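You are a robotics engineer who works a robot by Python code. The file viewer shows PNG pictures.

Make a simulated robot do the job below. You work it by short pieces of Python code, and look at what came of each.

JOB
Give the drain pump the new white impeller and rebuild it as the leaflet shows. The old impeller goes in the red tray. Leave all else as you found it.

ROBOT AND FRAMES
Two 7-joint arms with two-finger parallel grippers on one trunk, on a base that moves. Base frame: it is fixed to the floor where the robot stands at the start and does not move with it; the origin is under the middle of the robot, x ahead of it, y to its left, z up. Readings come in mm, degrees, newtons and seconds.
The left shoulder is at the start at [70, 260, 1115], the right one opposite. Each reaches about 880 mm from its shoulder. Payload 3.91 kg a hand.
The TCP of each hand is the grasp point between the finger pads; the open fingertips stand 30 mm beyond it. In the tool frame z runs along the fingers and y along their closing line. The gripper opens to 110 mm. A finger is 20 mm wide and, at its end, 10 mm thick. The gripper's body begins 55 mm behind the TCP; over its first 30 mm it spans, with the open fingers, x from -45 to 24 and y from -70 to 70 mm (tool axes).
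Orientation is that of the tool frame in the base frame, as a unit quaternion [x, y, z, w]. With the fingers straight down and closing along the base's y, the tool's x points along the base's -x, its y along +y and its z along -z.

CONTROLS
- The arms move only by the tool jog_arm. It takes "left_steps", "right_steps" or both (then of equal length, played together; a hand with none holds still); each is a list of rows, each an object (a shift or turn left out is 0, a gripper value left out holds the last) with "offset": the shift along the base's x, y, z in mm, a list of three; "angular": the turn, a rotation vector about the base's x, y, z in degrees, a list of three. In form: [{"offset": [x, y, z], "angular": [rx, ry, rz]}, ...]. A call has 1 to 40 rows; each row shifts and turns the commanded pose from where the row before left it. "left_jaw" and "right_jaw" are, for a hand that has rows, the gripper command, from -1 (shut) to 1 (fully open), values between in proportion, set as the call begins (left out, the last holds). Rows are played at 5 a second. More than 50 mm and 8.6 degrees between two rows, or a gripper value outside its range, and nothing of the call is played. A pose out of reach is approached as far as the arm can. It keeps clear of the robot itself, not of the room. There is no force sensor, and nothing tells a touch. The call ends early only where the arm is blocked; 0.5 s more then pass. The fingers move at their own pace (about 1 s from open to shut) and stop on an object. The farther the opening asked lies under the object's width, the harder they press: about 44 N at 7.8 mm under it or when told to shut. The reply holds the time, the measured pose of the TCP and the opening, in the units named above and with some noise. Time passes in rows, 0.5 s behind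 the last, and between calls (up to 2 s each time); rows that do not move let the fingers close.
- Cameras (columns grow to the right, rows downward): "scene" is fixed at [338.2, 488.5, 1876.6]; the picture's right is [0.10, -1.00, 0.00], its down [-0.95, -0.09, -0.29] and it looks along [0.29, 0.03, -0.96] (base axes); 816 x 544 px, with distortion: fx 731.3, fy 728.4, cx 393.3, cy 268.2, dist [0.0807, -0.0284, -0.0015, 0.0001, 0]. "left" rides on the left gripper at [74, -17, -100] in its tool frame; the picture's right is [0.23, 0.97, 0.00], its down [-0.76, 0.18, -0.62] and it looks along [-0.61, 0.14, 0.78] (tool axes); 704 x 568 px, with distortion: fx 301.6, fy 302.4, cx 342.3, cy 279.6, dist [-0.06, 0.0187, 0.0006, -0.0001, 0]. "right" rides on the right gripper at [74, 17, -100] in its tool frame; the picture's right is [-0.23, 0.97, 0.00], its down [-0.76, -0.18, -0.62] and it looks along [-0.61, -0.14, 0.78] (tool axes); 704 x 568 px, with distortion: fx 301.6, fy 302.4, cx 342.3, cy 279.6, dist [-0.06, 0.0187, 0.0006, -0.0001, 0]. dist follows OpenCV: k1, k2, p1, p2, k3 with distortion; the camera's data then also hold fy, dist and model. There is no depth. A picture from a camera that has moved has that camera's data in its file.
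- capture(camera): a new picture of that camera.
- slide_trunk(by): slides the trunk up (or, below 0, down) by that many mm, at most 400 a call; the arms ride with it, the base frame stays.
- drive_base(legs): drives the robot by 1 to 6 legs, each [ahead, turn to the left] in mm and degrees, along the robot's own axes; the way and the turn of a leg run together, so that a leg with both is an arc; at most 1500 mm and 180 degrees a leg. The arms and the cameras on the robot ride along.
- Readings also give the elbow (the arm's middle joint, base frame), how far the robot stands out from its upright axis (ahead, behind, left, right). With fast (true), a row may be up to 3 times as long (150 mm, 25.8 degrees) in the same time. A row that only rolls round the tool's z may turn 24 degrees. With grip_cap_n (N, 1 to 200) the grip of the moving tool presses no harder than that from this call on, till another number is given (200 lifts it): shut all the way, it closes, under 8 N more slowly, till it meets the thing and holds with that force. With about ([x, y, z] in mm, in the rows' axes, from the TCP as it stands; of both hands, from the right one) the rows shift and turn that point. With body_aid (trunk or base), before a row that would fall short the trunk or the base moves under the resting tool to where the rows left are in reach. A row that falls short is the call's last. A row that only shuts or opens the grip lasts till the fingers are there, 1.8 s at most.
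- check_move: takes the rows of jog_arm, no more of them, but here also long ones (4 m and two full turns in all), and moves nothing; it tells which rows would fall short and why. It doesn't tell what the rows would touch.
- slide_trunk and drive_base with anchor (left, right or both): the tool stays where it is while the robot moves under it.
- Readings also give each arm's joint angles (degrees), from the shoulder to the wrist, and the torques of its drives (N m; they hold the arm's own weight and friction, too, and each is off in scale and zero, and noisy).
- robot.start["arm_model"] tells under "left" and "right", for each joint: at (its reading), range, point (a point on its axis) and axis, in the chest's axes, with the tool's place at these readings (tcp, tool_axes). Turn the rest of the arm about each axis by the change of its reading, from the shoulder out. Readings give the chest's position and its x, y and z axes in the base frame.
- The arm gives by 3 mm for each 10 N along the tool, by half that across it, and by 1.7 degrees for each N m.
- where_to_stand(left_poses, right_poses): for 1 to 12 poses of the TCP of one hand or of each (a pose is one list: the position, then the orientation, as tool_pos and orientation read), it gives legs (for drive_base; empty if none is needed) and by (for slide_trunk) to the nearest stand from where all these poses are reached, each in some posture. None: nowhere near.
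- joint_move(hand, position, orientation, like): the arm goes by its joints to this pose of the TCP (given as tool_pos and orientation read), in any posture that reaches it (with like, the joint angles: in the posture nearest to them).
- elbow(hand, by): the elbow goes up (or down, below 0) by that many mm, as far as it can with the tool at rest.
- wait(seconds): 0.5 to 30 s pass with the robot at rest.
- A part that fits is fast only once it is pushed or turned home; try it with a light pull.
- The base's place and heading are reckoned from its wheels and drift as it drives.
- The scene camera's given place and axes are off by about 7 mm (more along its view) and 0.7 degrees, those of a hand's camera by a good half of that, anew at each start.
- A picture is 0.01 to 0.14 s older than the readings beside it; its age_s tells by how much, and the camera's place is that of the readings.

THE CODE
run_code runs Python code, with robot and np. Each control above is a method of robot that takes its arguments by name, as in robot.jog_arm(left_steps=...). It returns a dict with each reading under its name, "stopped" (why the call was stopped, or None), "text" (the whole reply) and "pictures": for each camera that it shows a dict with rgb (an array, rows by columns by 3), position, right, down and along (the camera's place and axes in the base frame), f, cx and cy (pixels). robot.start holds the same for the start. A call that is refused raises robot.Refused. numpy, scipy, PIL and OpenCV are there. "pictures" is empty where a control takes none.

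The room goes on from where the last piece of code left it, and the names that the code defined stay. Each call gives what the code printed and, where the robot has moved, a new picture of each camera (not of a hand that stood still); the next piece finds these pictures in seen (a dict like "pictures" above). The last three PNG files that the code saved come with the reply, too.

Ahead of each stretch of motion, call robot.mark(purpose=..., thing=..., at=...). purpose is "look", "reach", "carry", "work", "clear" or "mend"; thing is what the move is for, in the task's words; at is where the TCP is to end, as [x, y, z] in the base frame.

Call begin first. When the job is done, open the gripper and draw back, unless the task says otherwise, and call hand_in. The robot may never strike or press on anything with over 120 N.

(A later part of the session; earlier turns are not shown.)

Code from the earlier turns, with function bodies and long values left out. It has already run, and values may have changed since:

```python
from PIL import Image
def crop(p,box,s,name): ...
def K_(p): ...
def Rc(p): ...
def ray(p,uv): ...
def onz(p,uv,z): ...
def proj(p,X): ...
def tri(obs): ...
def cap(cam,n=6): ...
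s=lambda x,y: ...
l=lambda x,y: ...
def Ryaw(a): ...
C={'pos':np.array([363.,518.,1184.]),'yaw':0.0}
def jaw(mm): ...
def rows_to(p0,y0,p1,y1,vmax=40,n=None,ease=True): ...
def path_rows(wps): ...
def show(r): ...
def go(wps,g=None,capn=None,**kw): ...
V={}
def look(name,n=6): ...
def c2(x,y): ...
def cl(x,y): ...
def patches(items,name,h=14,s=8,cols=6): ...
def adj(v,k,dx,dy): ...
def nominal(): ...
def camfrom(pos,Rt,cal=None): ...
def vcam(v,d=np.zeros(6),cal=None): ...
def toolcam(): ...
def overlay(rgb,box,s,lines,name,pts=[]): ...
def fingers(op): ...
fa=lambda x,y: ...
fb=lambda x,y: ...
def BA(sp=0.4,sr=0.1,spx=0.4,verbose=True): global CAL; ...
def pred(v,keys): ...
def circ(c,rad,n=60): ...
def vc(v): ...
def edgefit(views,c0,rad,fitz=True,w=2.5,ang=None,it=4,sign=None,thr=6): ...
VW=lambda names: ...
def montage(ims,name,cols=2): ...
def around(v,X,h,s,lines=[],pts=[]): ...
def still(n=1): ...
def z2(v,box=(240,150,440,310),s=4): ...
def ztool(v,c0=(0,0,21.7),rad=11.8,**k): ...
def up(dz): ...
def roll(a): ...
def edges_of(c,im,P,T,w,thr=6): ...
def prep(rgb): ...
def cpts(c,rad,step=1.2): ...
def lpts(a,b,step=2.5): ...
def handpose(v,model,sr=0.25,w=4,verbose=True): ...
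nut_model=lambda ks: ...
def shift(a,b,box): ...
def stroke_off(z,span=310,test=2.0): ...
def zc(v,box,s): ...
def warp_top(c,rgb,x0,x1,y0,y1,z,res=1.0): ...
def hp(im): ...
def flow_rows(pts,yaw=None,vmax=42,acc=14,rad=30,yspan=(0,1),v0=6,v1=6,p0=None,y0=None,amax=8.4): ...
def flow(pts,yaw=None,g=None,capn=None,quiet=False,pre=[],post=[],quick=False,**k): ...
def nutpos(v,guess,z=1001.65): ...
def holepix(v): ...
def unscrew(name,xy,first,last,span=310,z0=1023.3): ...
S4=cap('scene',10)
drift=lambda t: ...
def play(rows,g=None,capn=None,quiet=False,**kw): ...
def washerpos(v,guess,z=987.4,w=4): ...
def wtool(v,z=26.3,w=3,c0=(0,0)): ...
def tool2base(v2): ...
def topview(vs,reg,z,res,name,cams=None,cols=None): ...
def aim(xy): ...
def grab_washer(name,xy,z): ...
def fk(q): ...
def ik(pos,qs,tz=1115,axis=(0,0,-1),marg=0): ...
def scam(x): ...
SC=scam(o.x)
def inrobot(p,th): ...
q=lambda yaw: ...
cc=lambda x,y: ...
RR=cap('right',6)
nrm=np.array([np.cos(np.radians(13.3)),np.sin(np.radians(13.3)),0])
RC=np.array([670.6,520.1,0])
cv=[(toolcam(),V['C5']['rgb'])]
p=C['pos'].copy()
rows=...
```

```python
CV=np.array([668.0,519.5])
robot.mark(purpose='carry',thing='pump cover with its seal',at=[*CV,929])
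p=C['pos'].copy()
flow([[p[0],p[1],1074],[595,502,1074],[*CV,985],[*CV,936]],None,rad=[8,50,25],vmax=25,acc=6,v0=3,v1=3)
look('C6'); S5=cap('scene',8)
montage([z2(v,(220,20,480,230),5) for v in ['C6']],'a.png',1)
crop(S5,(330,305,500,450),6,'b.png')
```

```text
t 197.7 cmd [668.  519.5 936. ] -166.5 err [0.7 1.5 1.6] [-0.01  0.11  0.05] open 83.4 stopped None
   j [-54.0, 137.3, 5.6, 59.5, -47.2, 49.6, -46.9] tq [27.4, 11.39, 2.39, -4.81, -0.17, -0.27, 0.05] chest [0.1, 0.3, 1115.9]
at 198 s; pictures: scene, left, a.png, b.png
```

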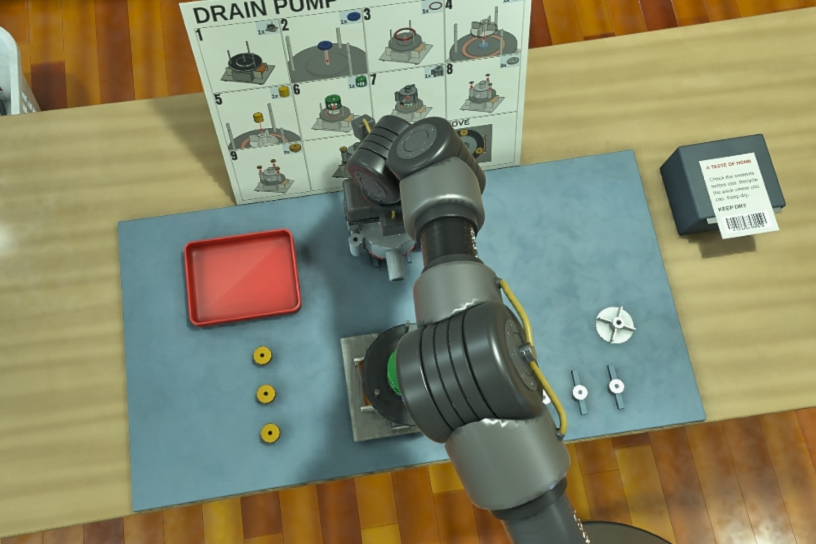

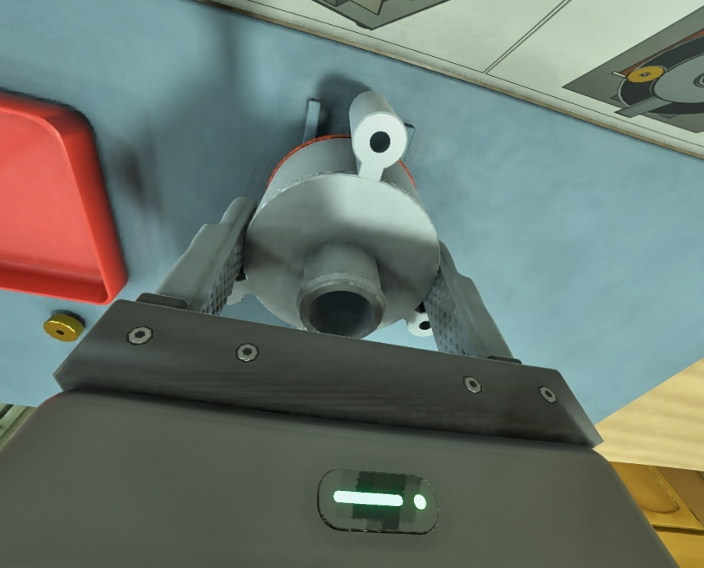

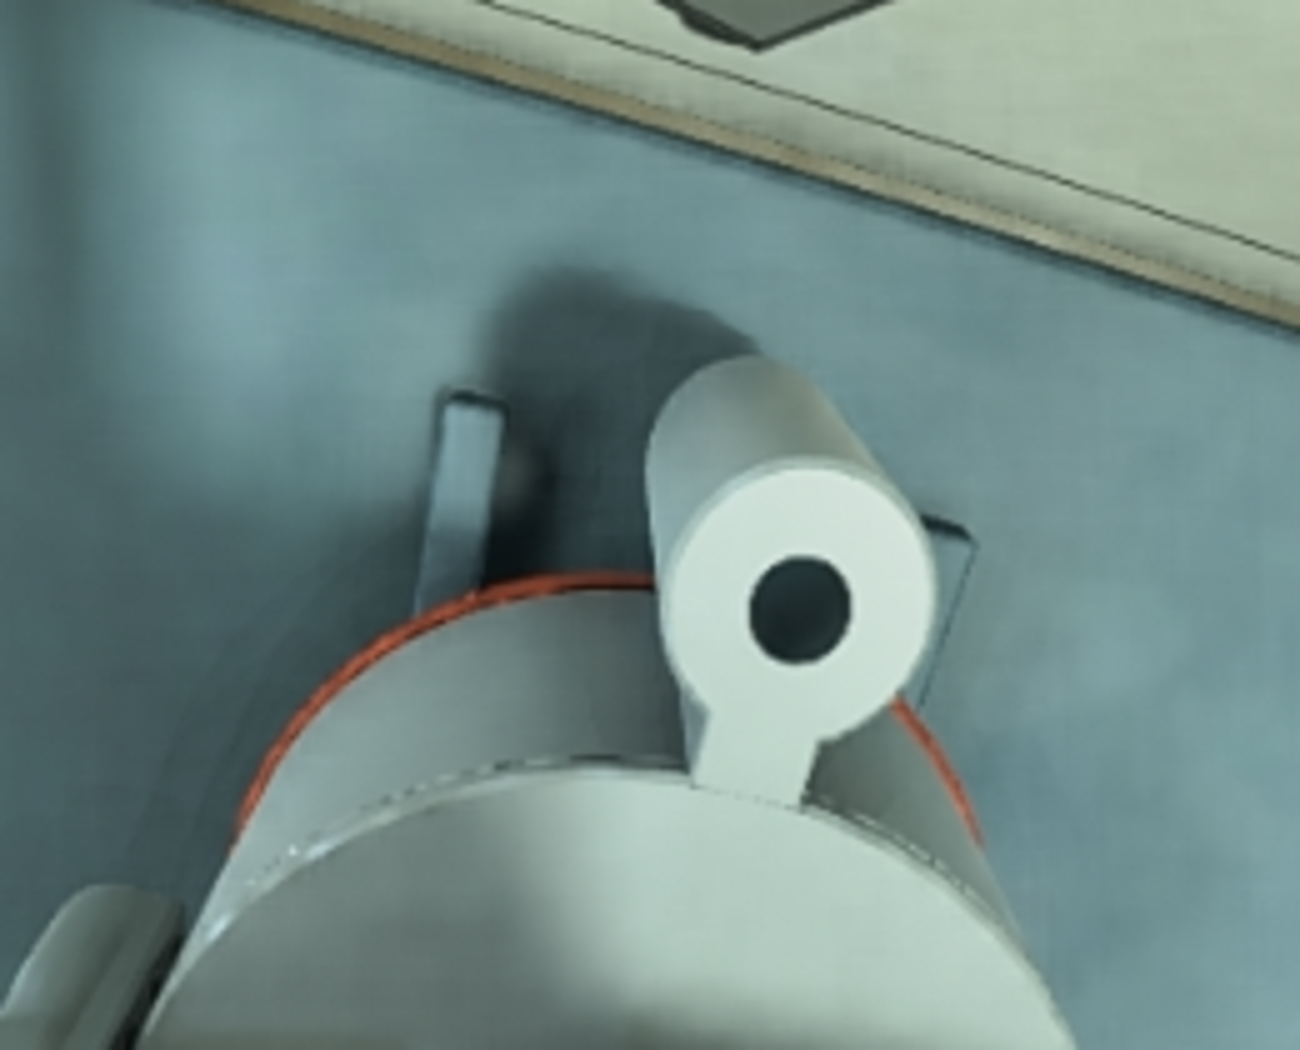

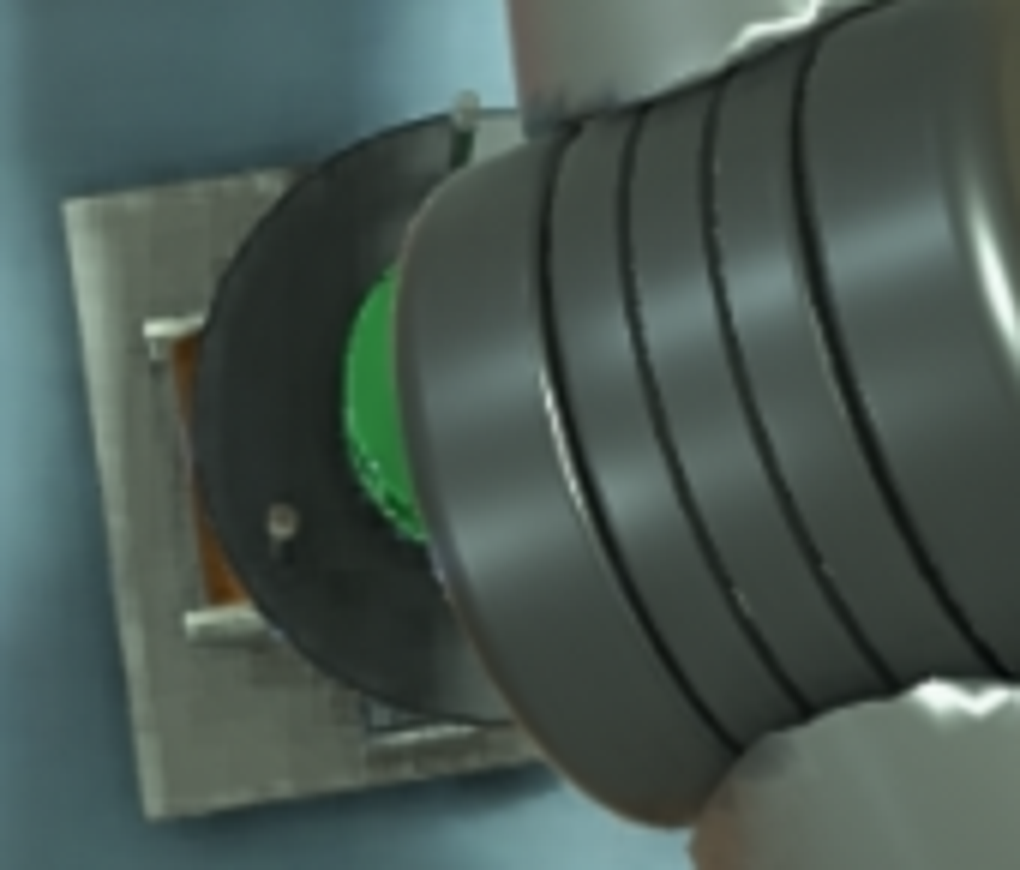

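```python
flow([[*CV,927.0]],vmax=4,v0=3,v1=2)
look('C7')
print(shift(V['C6']['rgb'],V['C7']['rgb'],(350,110,410,170)),shift(V['C6']['rgb'],V['C7']['rgb'],(300,90,330,112)))
montage([z2(v,(250,70,450,230),4) for v in ['C6','C7']],'a.png')
```

```text
t 198.8 cmd [668.  519.5 927. ] -166.5 err [0.5 1.4 3.2] [-0.03  0.23  0.05] open 83.4 stopped None
   j [-55.0, 137.2, 5.9, 59.2, -46.7, 49.4, -46.5] tq [22.85, 10.2, 1.44, -3.71, -0.04, 0.06, -0.12] chest [-0.2, -0.6, 1117.2]
(array([0.01, 0.05]), 0.994) (array([-1.33,  2.99]), 0.95)
at 199 s; pictures: scene, left, a.png
```

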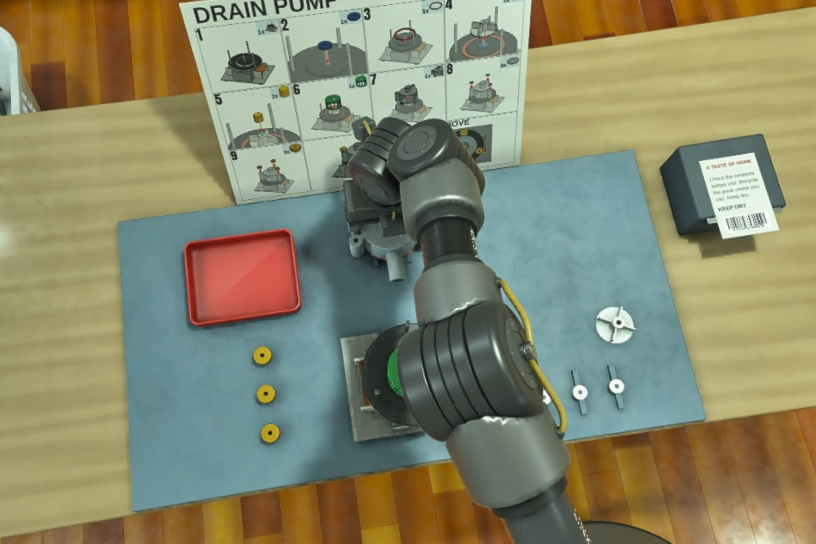

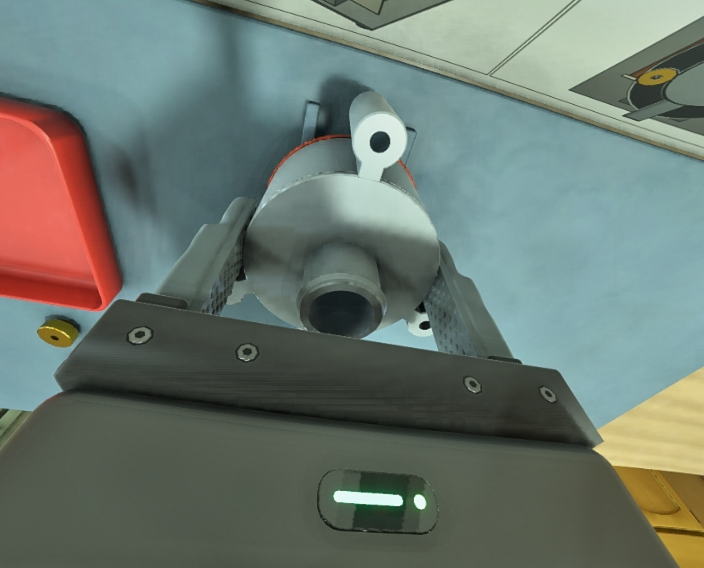

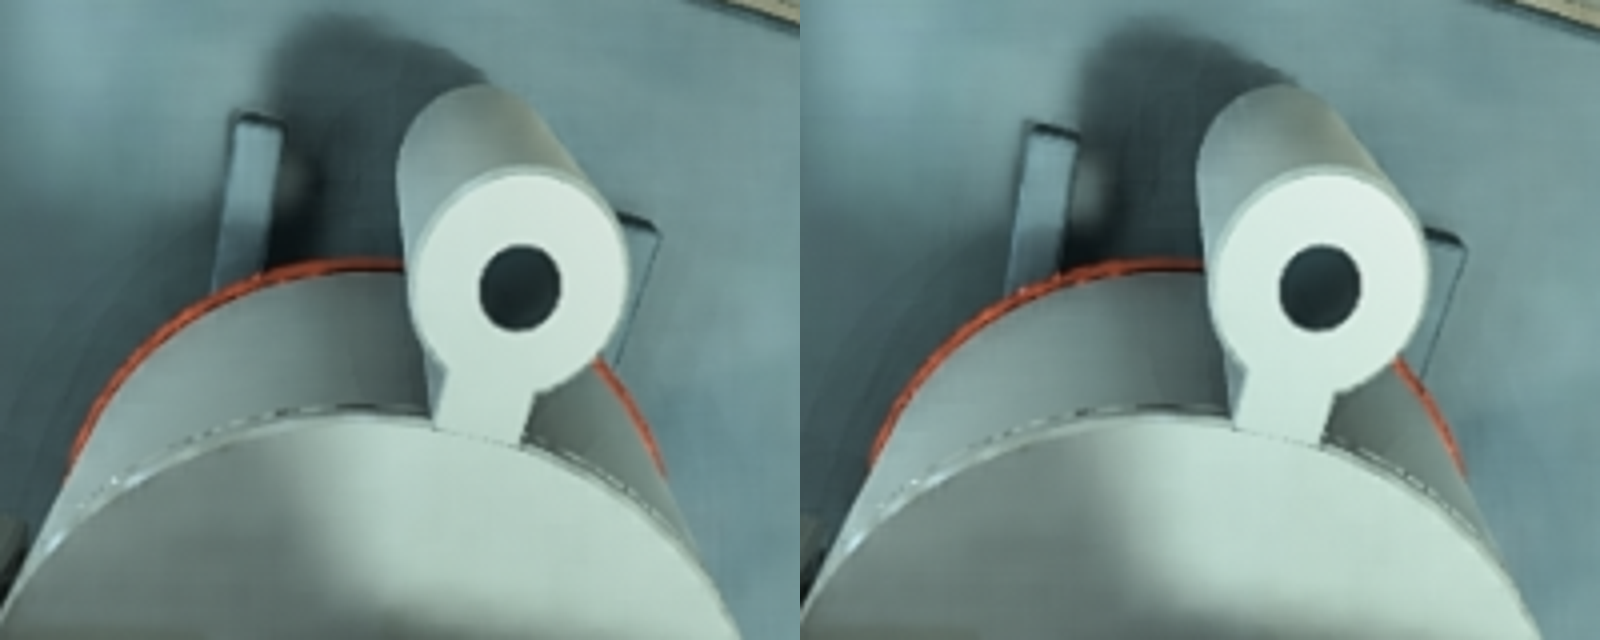

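```python
play(up(5.0))
look('C8')
montage([z2(v,(260,110,360,190),8) for v in ['C7','C8']],'a.png')
for v in ['C5','C7','C8']:
    cv=[(toolcam(),V[v]['rgb'])]
    im=V[v]['rgb'].astype(float); red=np.clip(im[...,0]-im[...,1]-15,0,None)[120:175,285:345]
    print(v,(red*np.arange(120,175)[:,None]).sum()/red.sum(),(red>15).sum())
```

```text
t 199.4 cmd [668.  519.5 932. ] -166.5 err [0.4 0.4 0.1] [-0.01  0.11  0.05] open 83.4 stopped None
   j [-54.5, 137.2, 5.8, 59.6, -46.8, 49.2, -46.5] tq [27.11, 11.17, 2.41, -4.85, -0.15, -0.21, 0.02] chest [0.0, -0.5, 1116.7]
C5 142.87307317073171 227
C7 143.83104596935377 199
C8 143.7229596159277 193
at 200 s; pictures: scene, a.png
```

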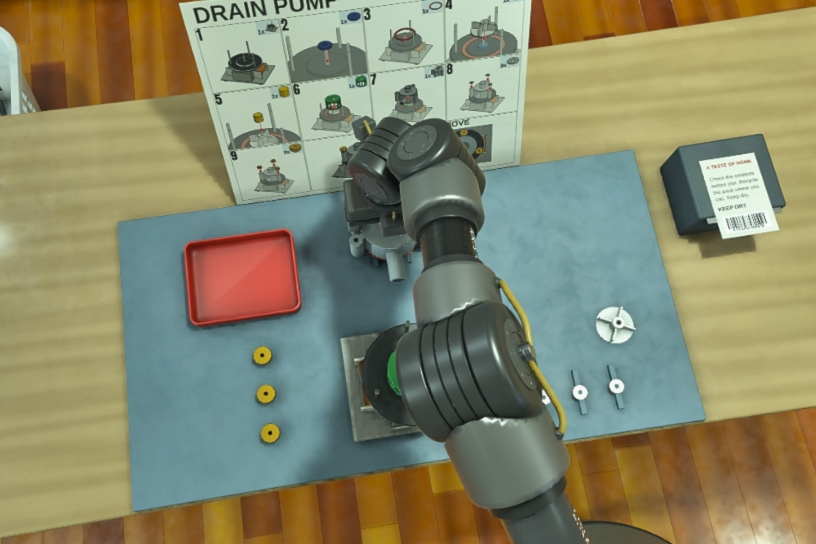

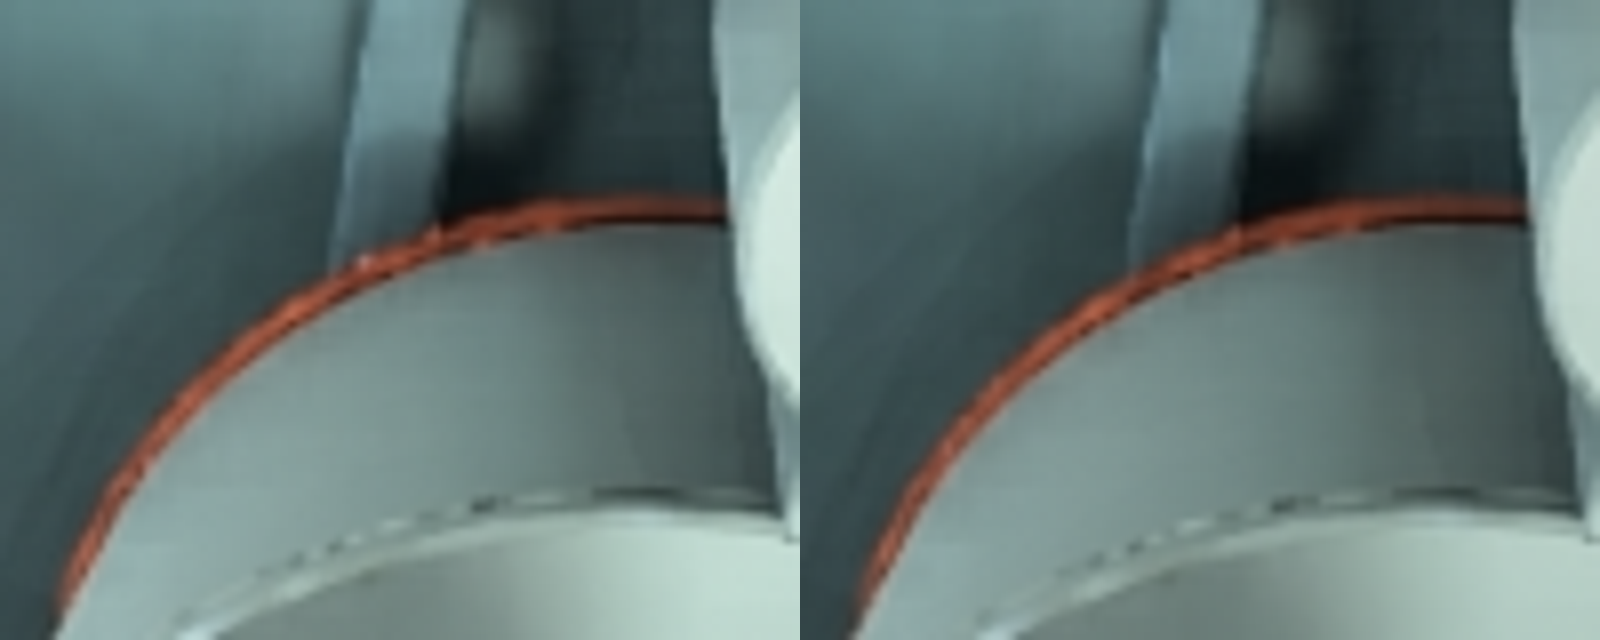

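```python
play(up(-3.3))
robot.mark(purpose='clear',thing='pump cover',at=[*CV,980])
play(still(1),g=98)
look('C9')
cv=[(toolcam(),V['C9']['rgb'])]
print(edgefit(cv,[0,0,-24.3],11.7,fitz='r',w=4)[0],edgefit(cv,[0,0,2.5],41.25,fitz='r',w=4)[0])
CPUT=(C['pos'].copy(),C['yaw'])
robot.mark(purpose='reach',thing='green cage',at=[460.6,470,980])
flow([[*CV,1045],[460.6,470,1045],[460.6,470,1030]],rad=[65,15])
look('K0')
Image.fromarray(V['K0']['rgb']).crop((190,30,510,300)).resize((1280,1080),Image.BICUBIC).save('a.png')
```

```text
t 200.0 cmd [668.  519.5 928.7] -166.5 err [1.  0.9 2.8] [-0.03  0.23  0.05] open 83.4 stopped None
   j [-54.8, 137.2, 5.9, 59.5, -46.7, 49.2, -46.4] tq [25.42, 11.52, 2.02, -4.5, 0.13, 0.04, 0.0] chest [-0.1, -0.6, 1116.8]
t 200.5 cmd [668.  519.5 928.7] -166.5 err [0.1 0.6 0.2] [-0.03  0.23  0.05] open 97.5 stopped None
   j [-54.8, 137.0, 5.9, 59.8, -46.7, 49.0, -46.3] tq [26.83, 10.81, 2.64, -4.5, 0.01, -0.27, 0.02] chest [0.0, -0.5, 1116.7]
[  0.52   0.64 -25.62  11.7 ] [ 0.48  0.56  0.8  41.25]
t 203.0 cmd [ 460.6  470.  1030. ] -166.5 err [ 0.3  1.5 -0.6] [-0.03  0.23  0.05] open 97.5 stopped None
   j [-0.2, 128.3, -6.5, 113.6, -67.0, 32.0, -35.5] tq [10.43, 19.2, 4.95, -3.49, -0.11, -0.11, -0.05] chest [0.4, -0.3, 1116.3]
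at 203 s; pictures: scene, left, a.png
```

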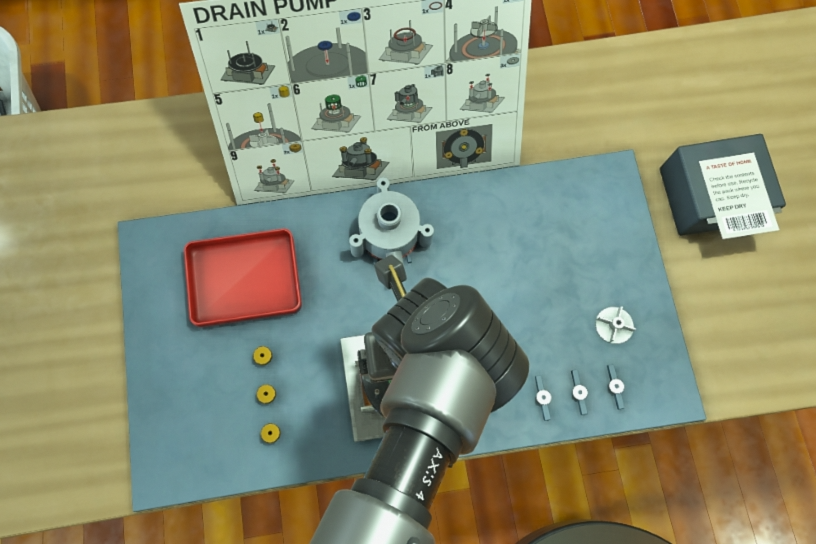

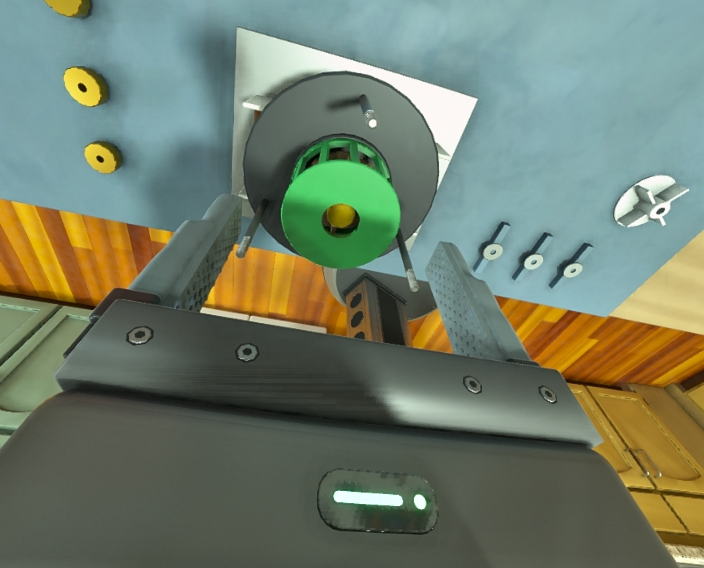

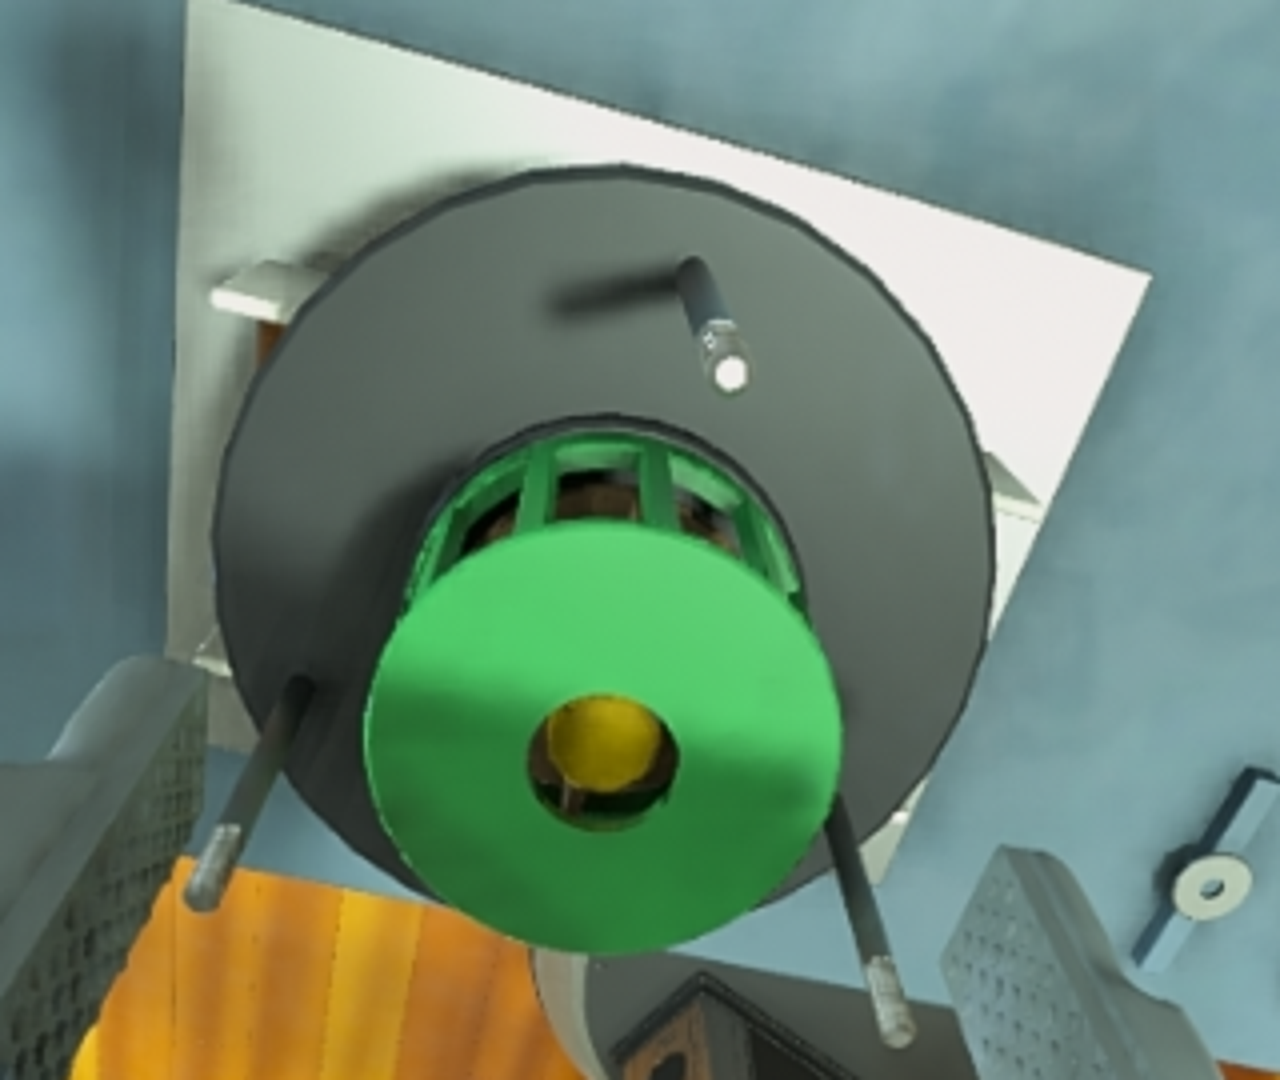

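```python
c=vcam('K0'); kk=lambda x,y:np.array([190+x/4-.5,30+y/4-.5]); cv=[(c,V['K0']['rgb'])]
st=onz(c,[kk(731,374),kk(200,897),kk(898,1033)],1001.2); print('studs',st,np.linalg.norm(st-np.roll(st,1,0),axis=1))
for z in (970,974,978,982): print(z,edgefit(cv,[*onz(c,kk(603,745),z)[:2],z],34,fitz=False,w=9)[0],edgefit(cv,[*onz(c,kk(603,762),z)[:2],z],11,fitz=False,w=4)[0])
print('flange',edgefit(cv,[460.6,469.5,932],65,fitz=False,w=4))
for z in (966,970,974): print('cap',z,edgefit(cv,[*onz(c,kk(603,745),z)[:2],z],8.5,fitz=False,w=3)[0])
around('K0',np.r_[460.6,469.5,955],85,7,[circ([460.6,469.5,932],65),circ([460.6,469.5,932],36.5),circ([460.6,469.5,935],34.5),circ([460.6,469.5,978],34.5)]).save('a.png')
```

```text
studs [[ 512.31  482.22 1001.2 ]
 [ 428.8   512.   1001.2 ]
 [ 450.54  418.91 1001.2 ]] [88.46 88.65 95.6 ]
970 [454.43 467.23 970.    34.86] [454.08 466.93 970.    11.2 ]
974 [456.29 468.14 974.    33.99] [455.94 467.85 974.    10.92]
978 [458.14 469.07 978.    33.12] [457.81 468.78 978.    10.64]
982 [459.99 469.98 982.    32.25] [459.67 469.71 982.    10.36]
flange (array([460.29, 469.91, 932.  ,  65.39]), np.float64(0.16427590001625209), 82)
cap 966 [455.41 467.91 966.     8.11]
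cap 970 [457.2  468.79 970.     7.91]
cap 974 [458.99 469.67 974.     7.72]
at 203 s; pictures: a.png
```

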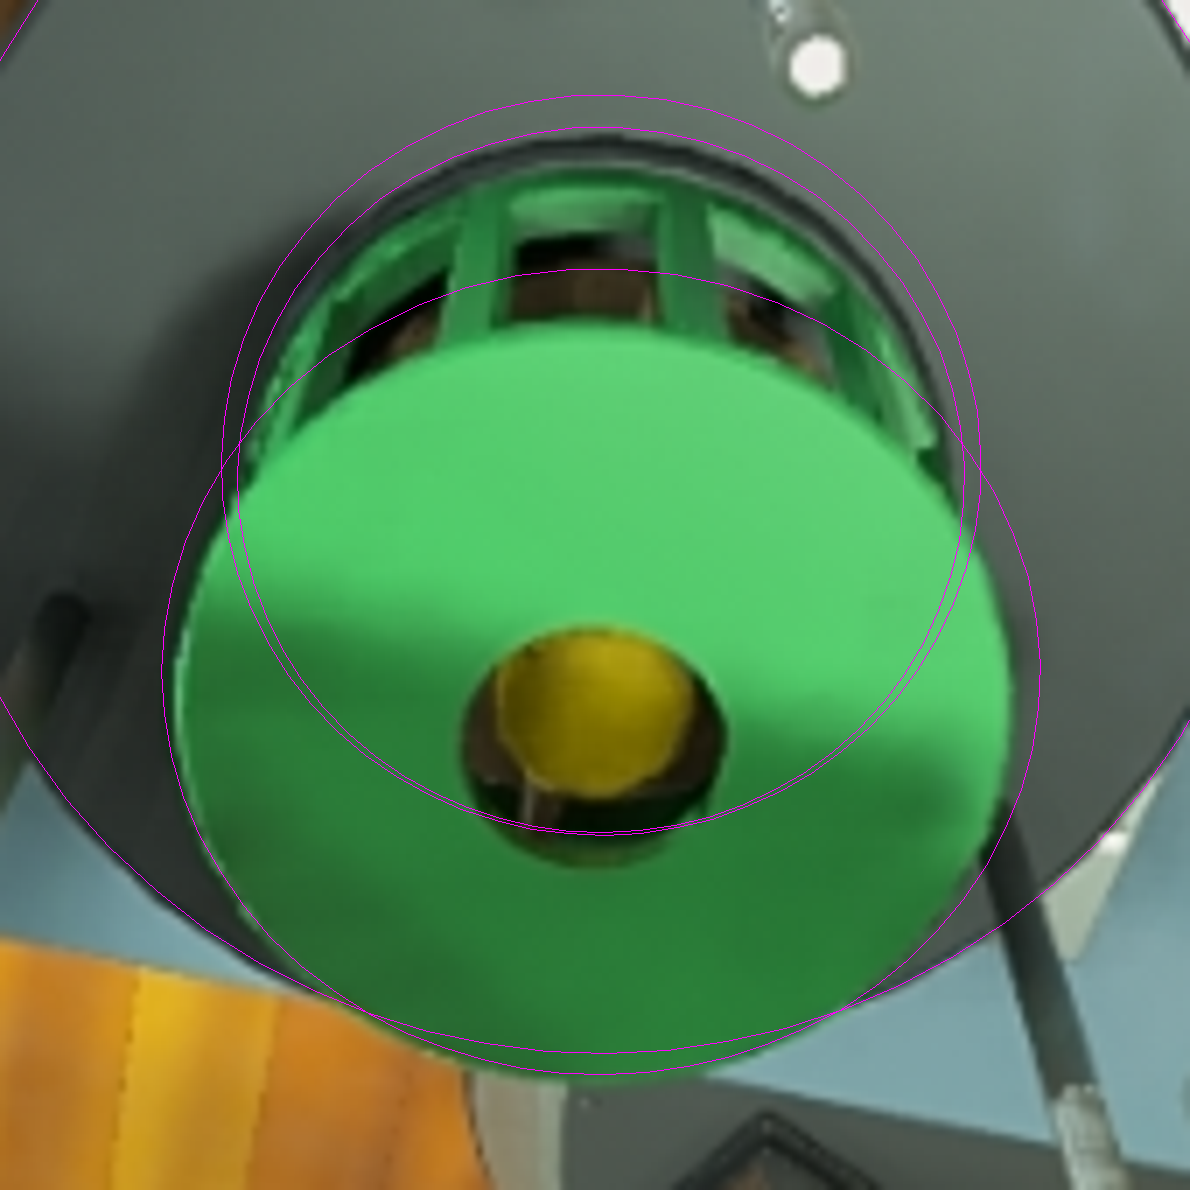

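```python
flow([[*aim([460.5,470.1]),990]],g=80,vmax=18,v1=4)
look('K1')
def cagetool(v,z=7,w=4): 
    cv=[(toolcam(),V[v]['rgb'])]; return edgefit(cv,[0,0,z],32.0,fitz='r',w=w)[0],edgefit(cv,[0,0,z],10.3,fitz='r',w=w)[0]
print(cagetool('K1'))
play(still(1),g=0,capn=25)
look('K2'); print(cagetool('K2'))
robot.mark(purpose='carry',thing='green cage',at=[590,330,922])
flow([C['pos']+[0,0,14]],vmax=6,v0=3)
look('K3'); print(cagetool('K3'))
montage([z2(v,(230,90,470,330),3) for v in ['K2','K3']],'a.png')
```

```text
t 203.9 cmd [460.4 470.4 990. ] -166.5 err [-0.1 -0.6 -0.9] [-0.03  0.23  0.05] open 79.5 stopped None
   j [-2.6, 124.4, -7.5, 115.6, -65.0, 26.5, -33.6] tq [11.43, 19.11, 5.09, -2.52, 0.05, -0.27, 0.02] chest [0.1, -0.5, 1116.4]
(array([-0.35, -0.1 ,  8.16, 32.  ]), array([-0.69, -0.14,  7.8 , 10.3 ]))
t 205.3 cmd [460.4 470.4 990. ] -166.5 err [-0.3 -0.5 -0.8] [-0.03  0.23  0.05] open 64.0 stopped None
   j [-2.6, 124.4, -7.5, 115.5, -65.0, 26.5, -33.7] tq [10.09, 19.71, 5.28, -2.39, -0.05, -0.21, 0.08] chest [-0.1, -0.7, 1116.3]
(array([ 0.13,  0.33,  8.25, 32.  ]), array([-0.22,  0.29,  7.94, 10.3 ]))
t 206.3 cmd [ 460.4  470.4 1004. ] -166.5 err [ 0.4 -0.5  1. ] [-0.03  0.23  0.05] open 64.0 stopped None
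   j [-1.7, 125.8, -7.1, 114.9, -65.8, 28.5, -34.3] tq [11.41, 19.74, 5.4, -2.55, -0.17, -0.07, 0.02] chest [-0.1, -0.7, 1116.3]
(array([ 0.16,  0.34,  8.25, 32.  ]), array([-0.26,  0.31,  7.97, 10.3 ]))
at 206 s; pictures: scene, left, a.png
```

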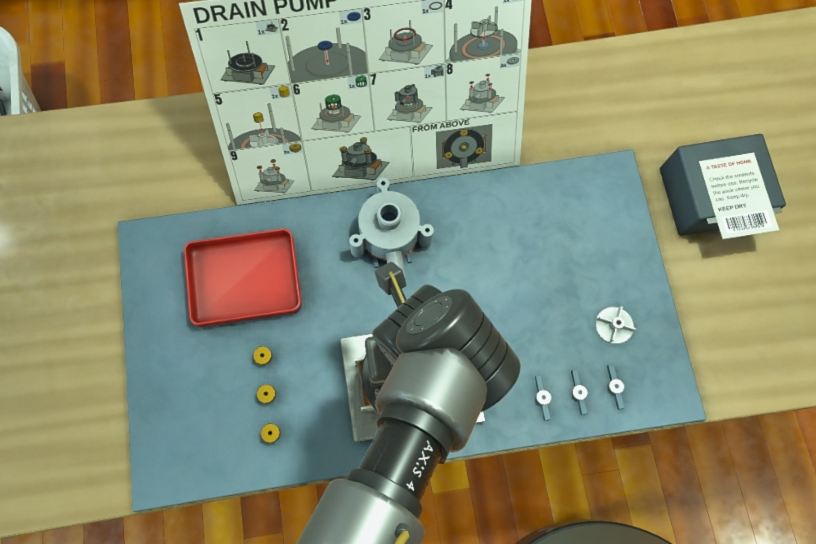

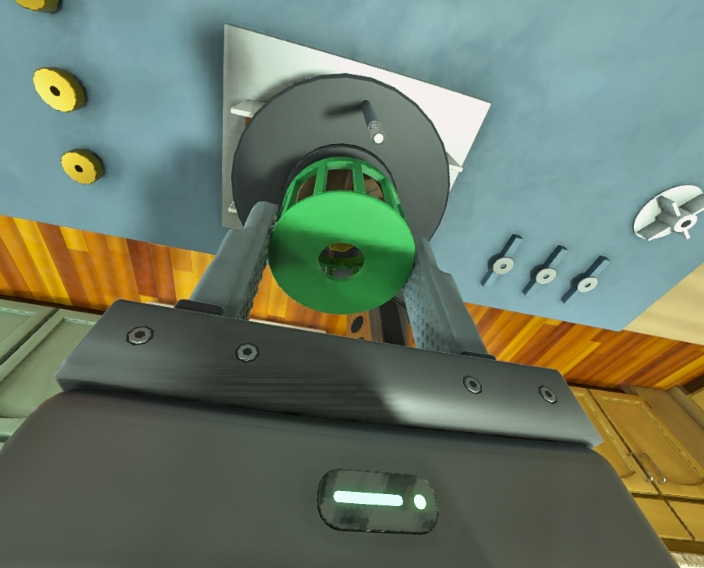

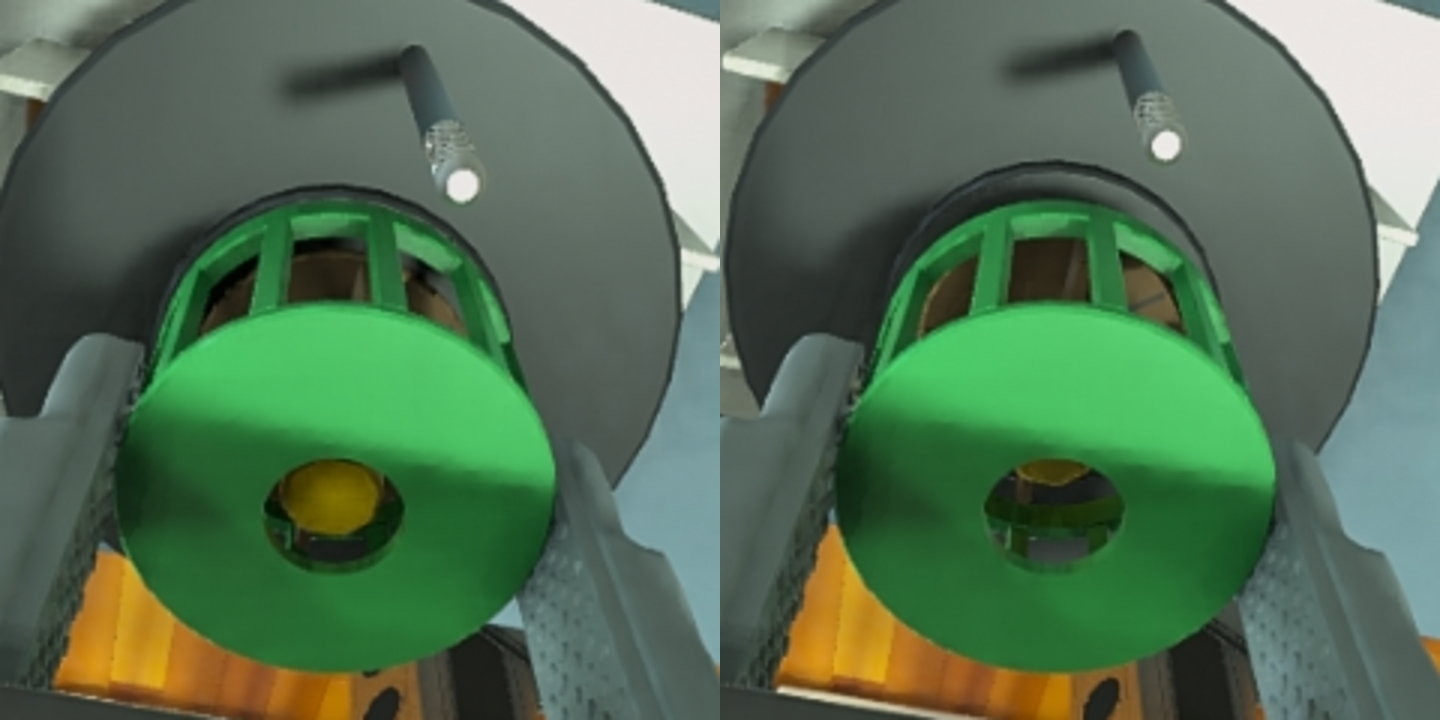

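```python
KS=np.array([620.,350.])
robot.mark(purpose='carry',thing='green cage',at=[*KS,923])
p=C['pos'].copy()
flow([[p[0],p[1],1082],[*KS,1082],[*KS,923.0]],rad=[16,70],v1=2)
look('K4'); print(cagetool('K4'))
S6=cap('scene',8); crop(S6,(330,305,500,450),6,'b.png')
```

```text
t 209.4 cmd [620. 350. 923.] -166.5 err [-0.3  0.1  2.1] [-0.15  0.33  0.17] open 64.0 stopped None
   j [-48.7, 136.3, 26.4, 92.1, -56.9, 27.6, -23.4] tq [25.99, 9.88, 4.68, -2.77, -0.09, -0.27, -0.01] chest [0.0, -0.6, 1116.6]
(array([ 0.77,  0.15,  7.69, 32.  ]), array([-0.16,  0.29,  7.83, 10.3 ]))
at 209 s; pictures: scene, left, b.png
```

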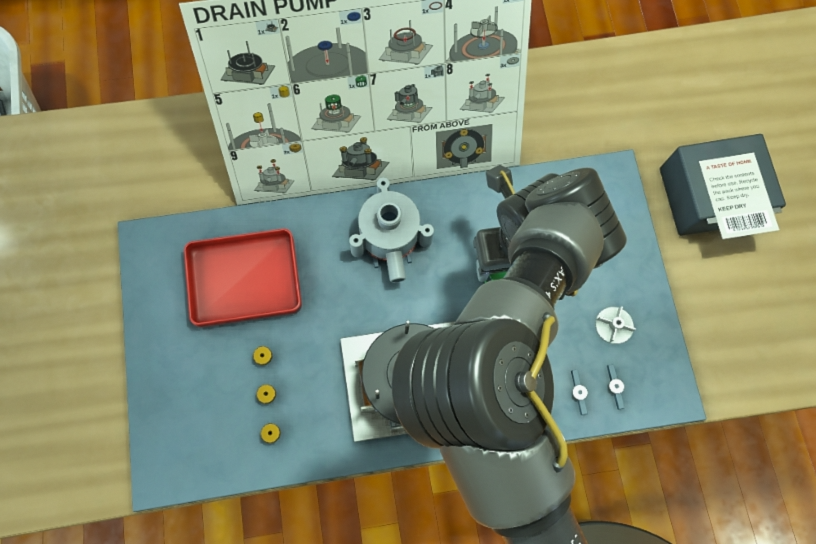

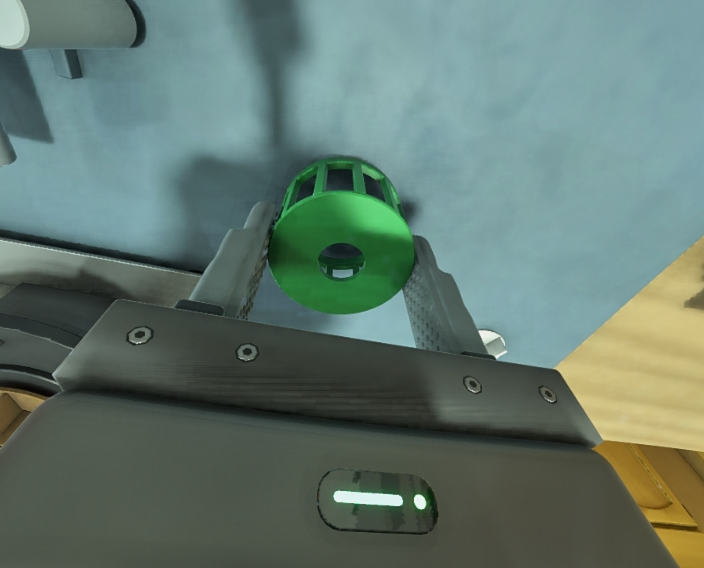

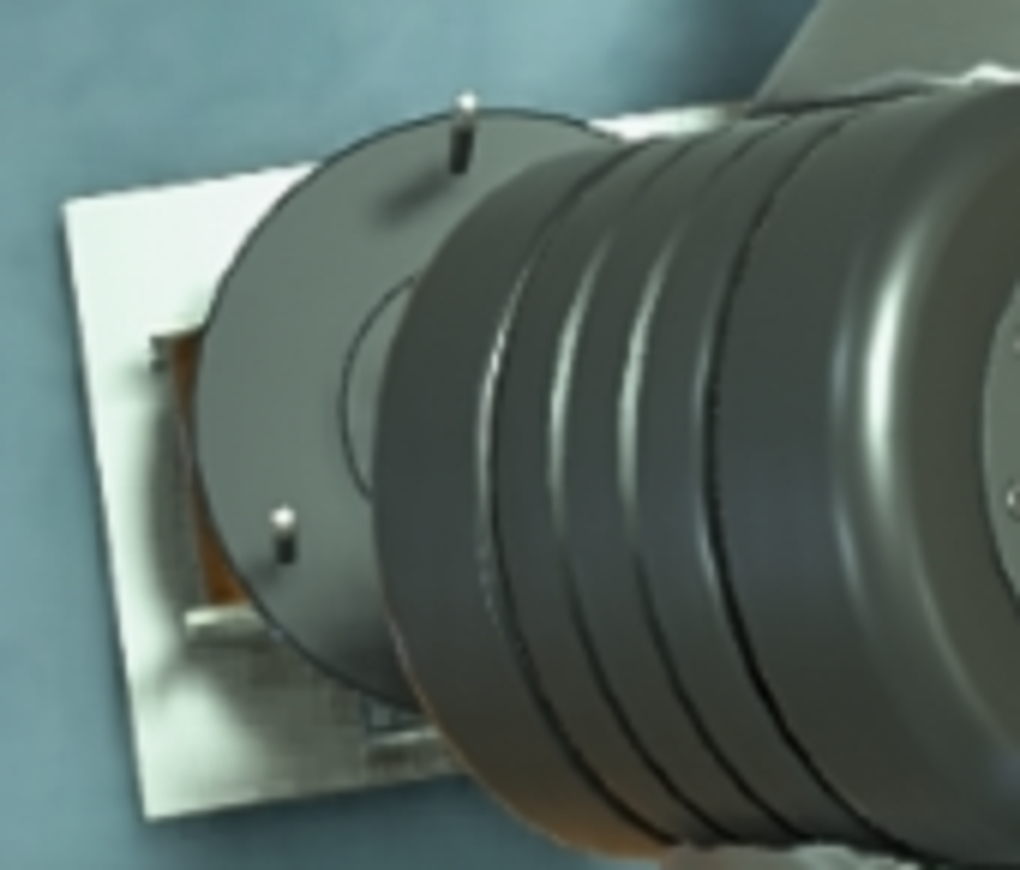

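```python
tc=toolcam()
overlay(V['K4']['rgb'],(260,140,430,230),9,[proj(tc,circ([0,0.3,z],32)) for z in (53,59)],'a.png')
robot.mark(purpose='clear',thing='green cage',at=[*KS,980])
play(still(1),g=80)
look('K5'); print(cagetool('K5'))
KPUT=(C['pos'].copy(),C['yaw'])
robot.mark(purpose='reach',thing='yellow cap',at=[460.5,470.2,995])
flow([[*KS,975]],vmax=30,v1=25,quiet=True)
flow([[600,365,1060],[460.5,470.2,1060],[460.5,470.2,1022]],g=34,rad=[40,25],v0=15)
look('Y0')
Image.fromarray(V['Y0']['rgb']).crop((230,80,470,300)).resize((1200,1100),Image.BICUBIC).save('b.png')
```

```text
t 210.3 cmd [620. 350. 923.] -166.5 err [0.3 1.4 1.1] [-0.14  0.21  0.17] open 80.1 stopped None
   j [-48.6, 136.3, 26.4, 92.2, -56.9, 27.6, -23.4] tq [25.44, 9.19, 4.25, -2.81, -0.09, -0.2, -0.05] chest [-0.1, -0.6, 1116.6]
(array([ 1.08,  0.4 , 12.15, 32.  ]), array([-5.81,  2.22, 23.35, 10.3 ]))
t 213.9 cmd [ 460.5  470.2 1022. ] -166.5 err [-0.6  1.3  0.4] [0.2  0.25 0.05] open 35.4 stopped None
   j [-1.0, 125.8, -4.2, 113.6, -69.8, 30.3, -35.5] tq [11.66, 19.02, 4.69, -3.19, -0.04, -0.2, -0.05] chest [1.5, 1.2, 1116.1]
at 214 s; pictures: scene, left, a.png, b.png
```

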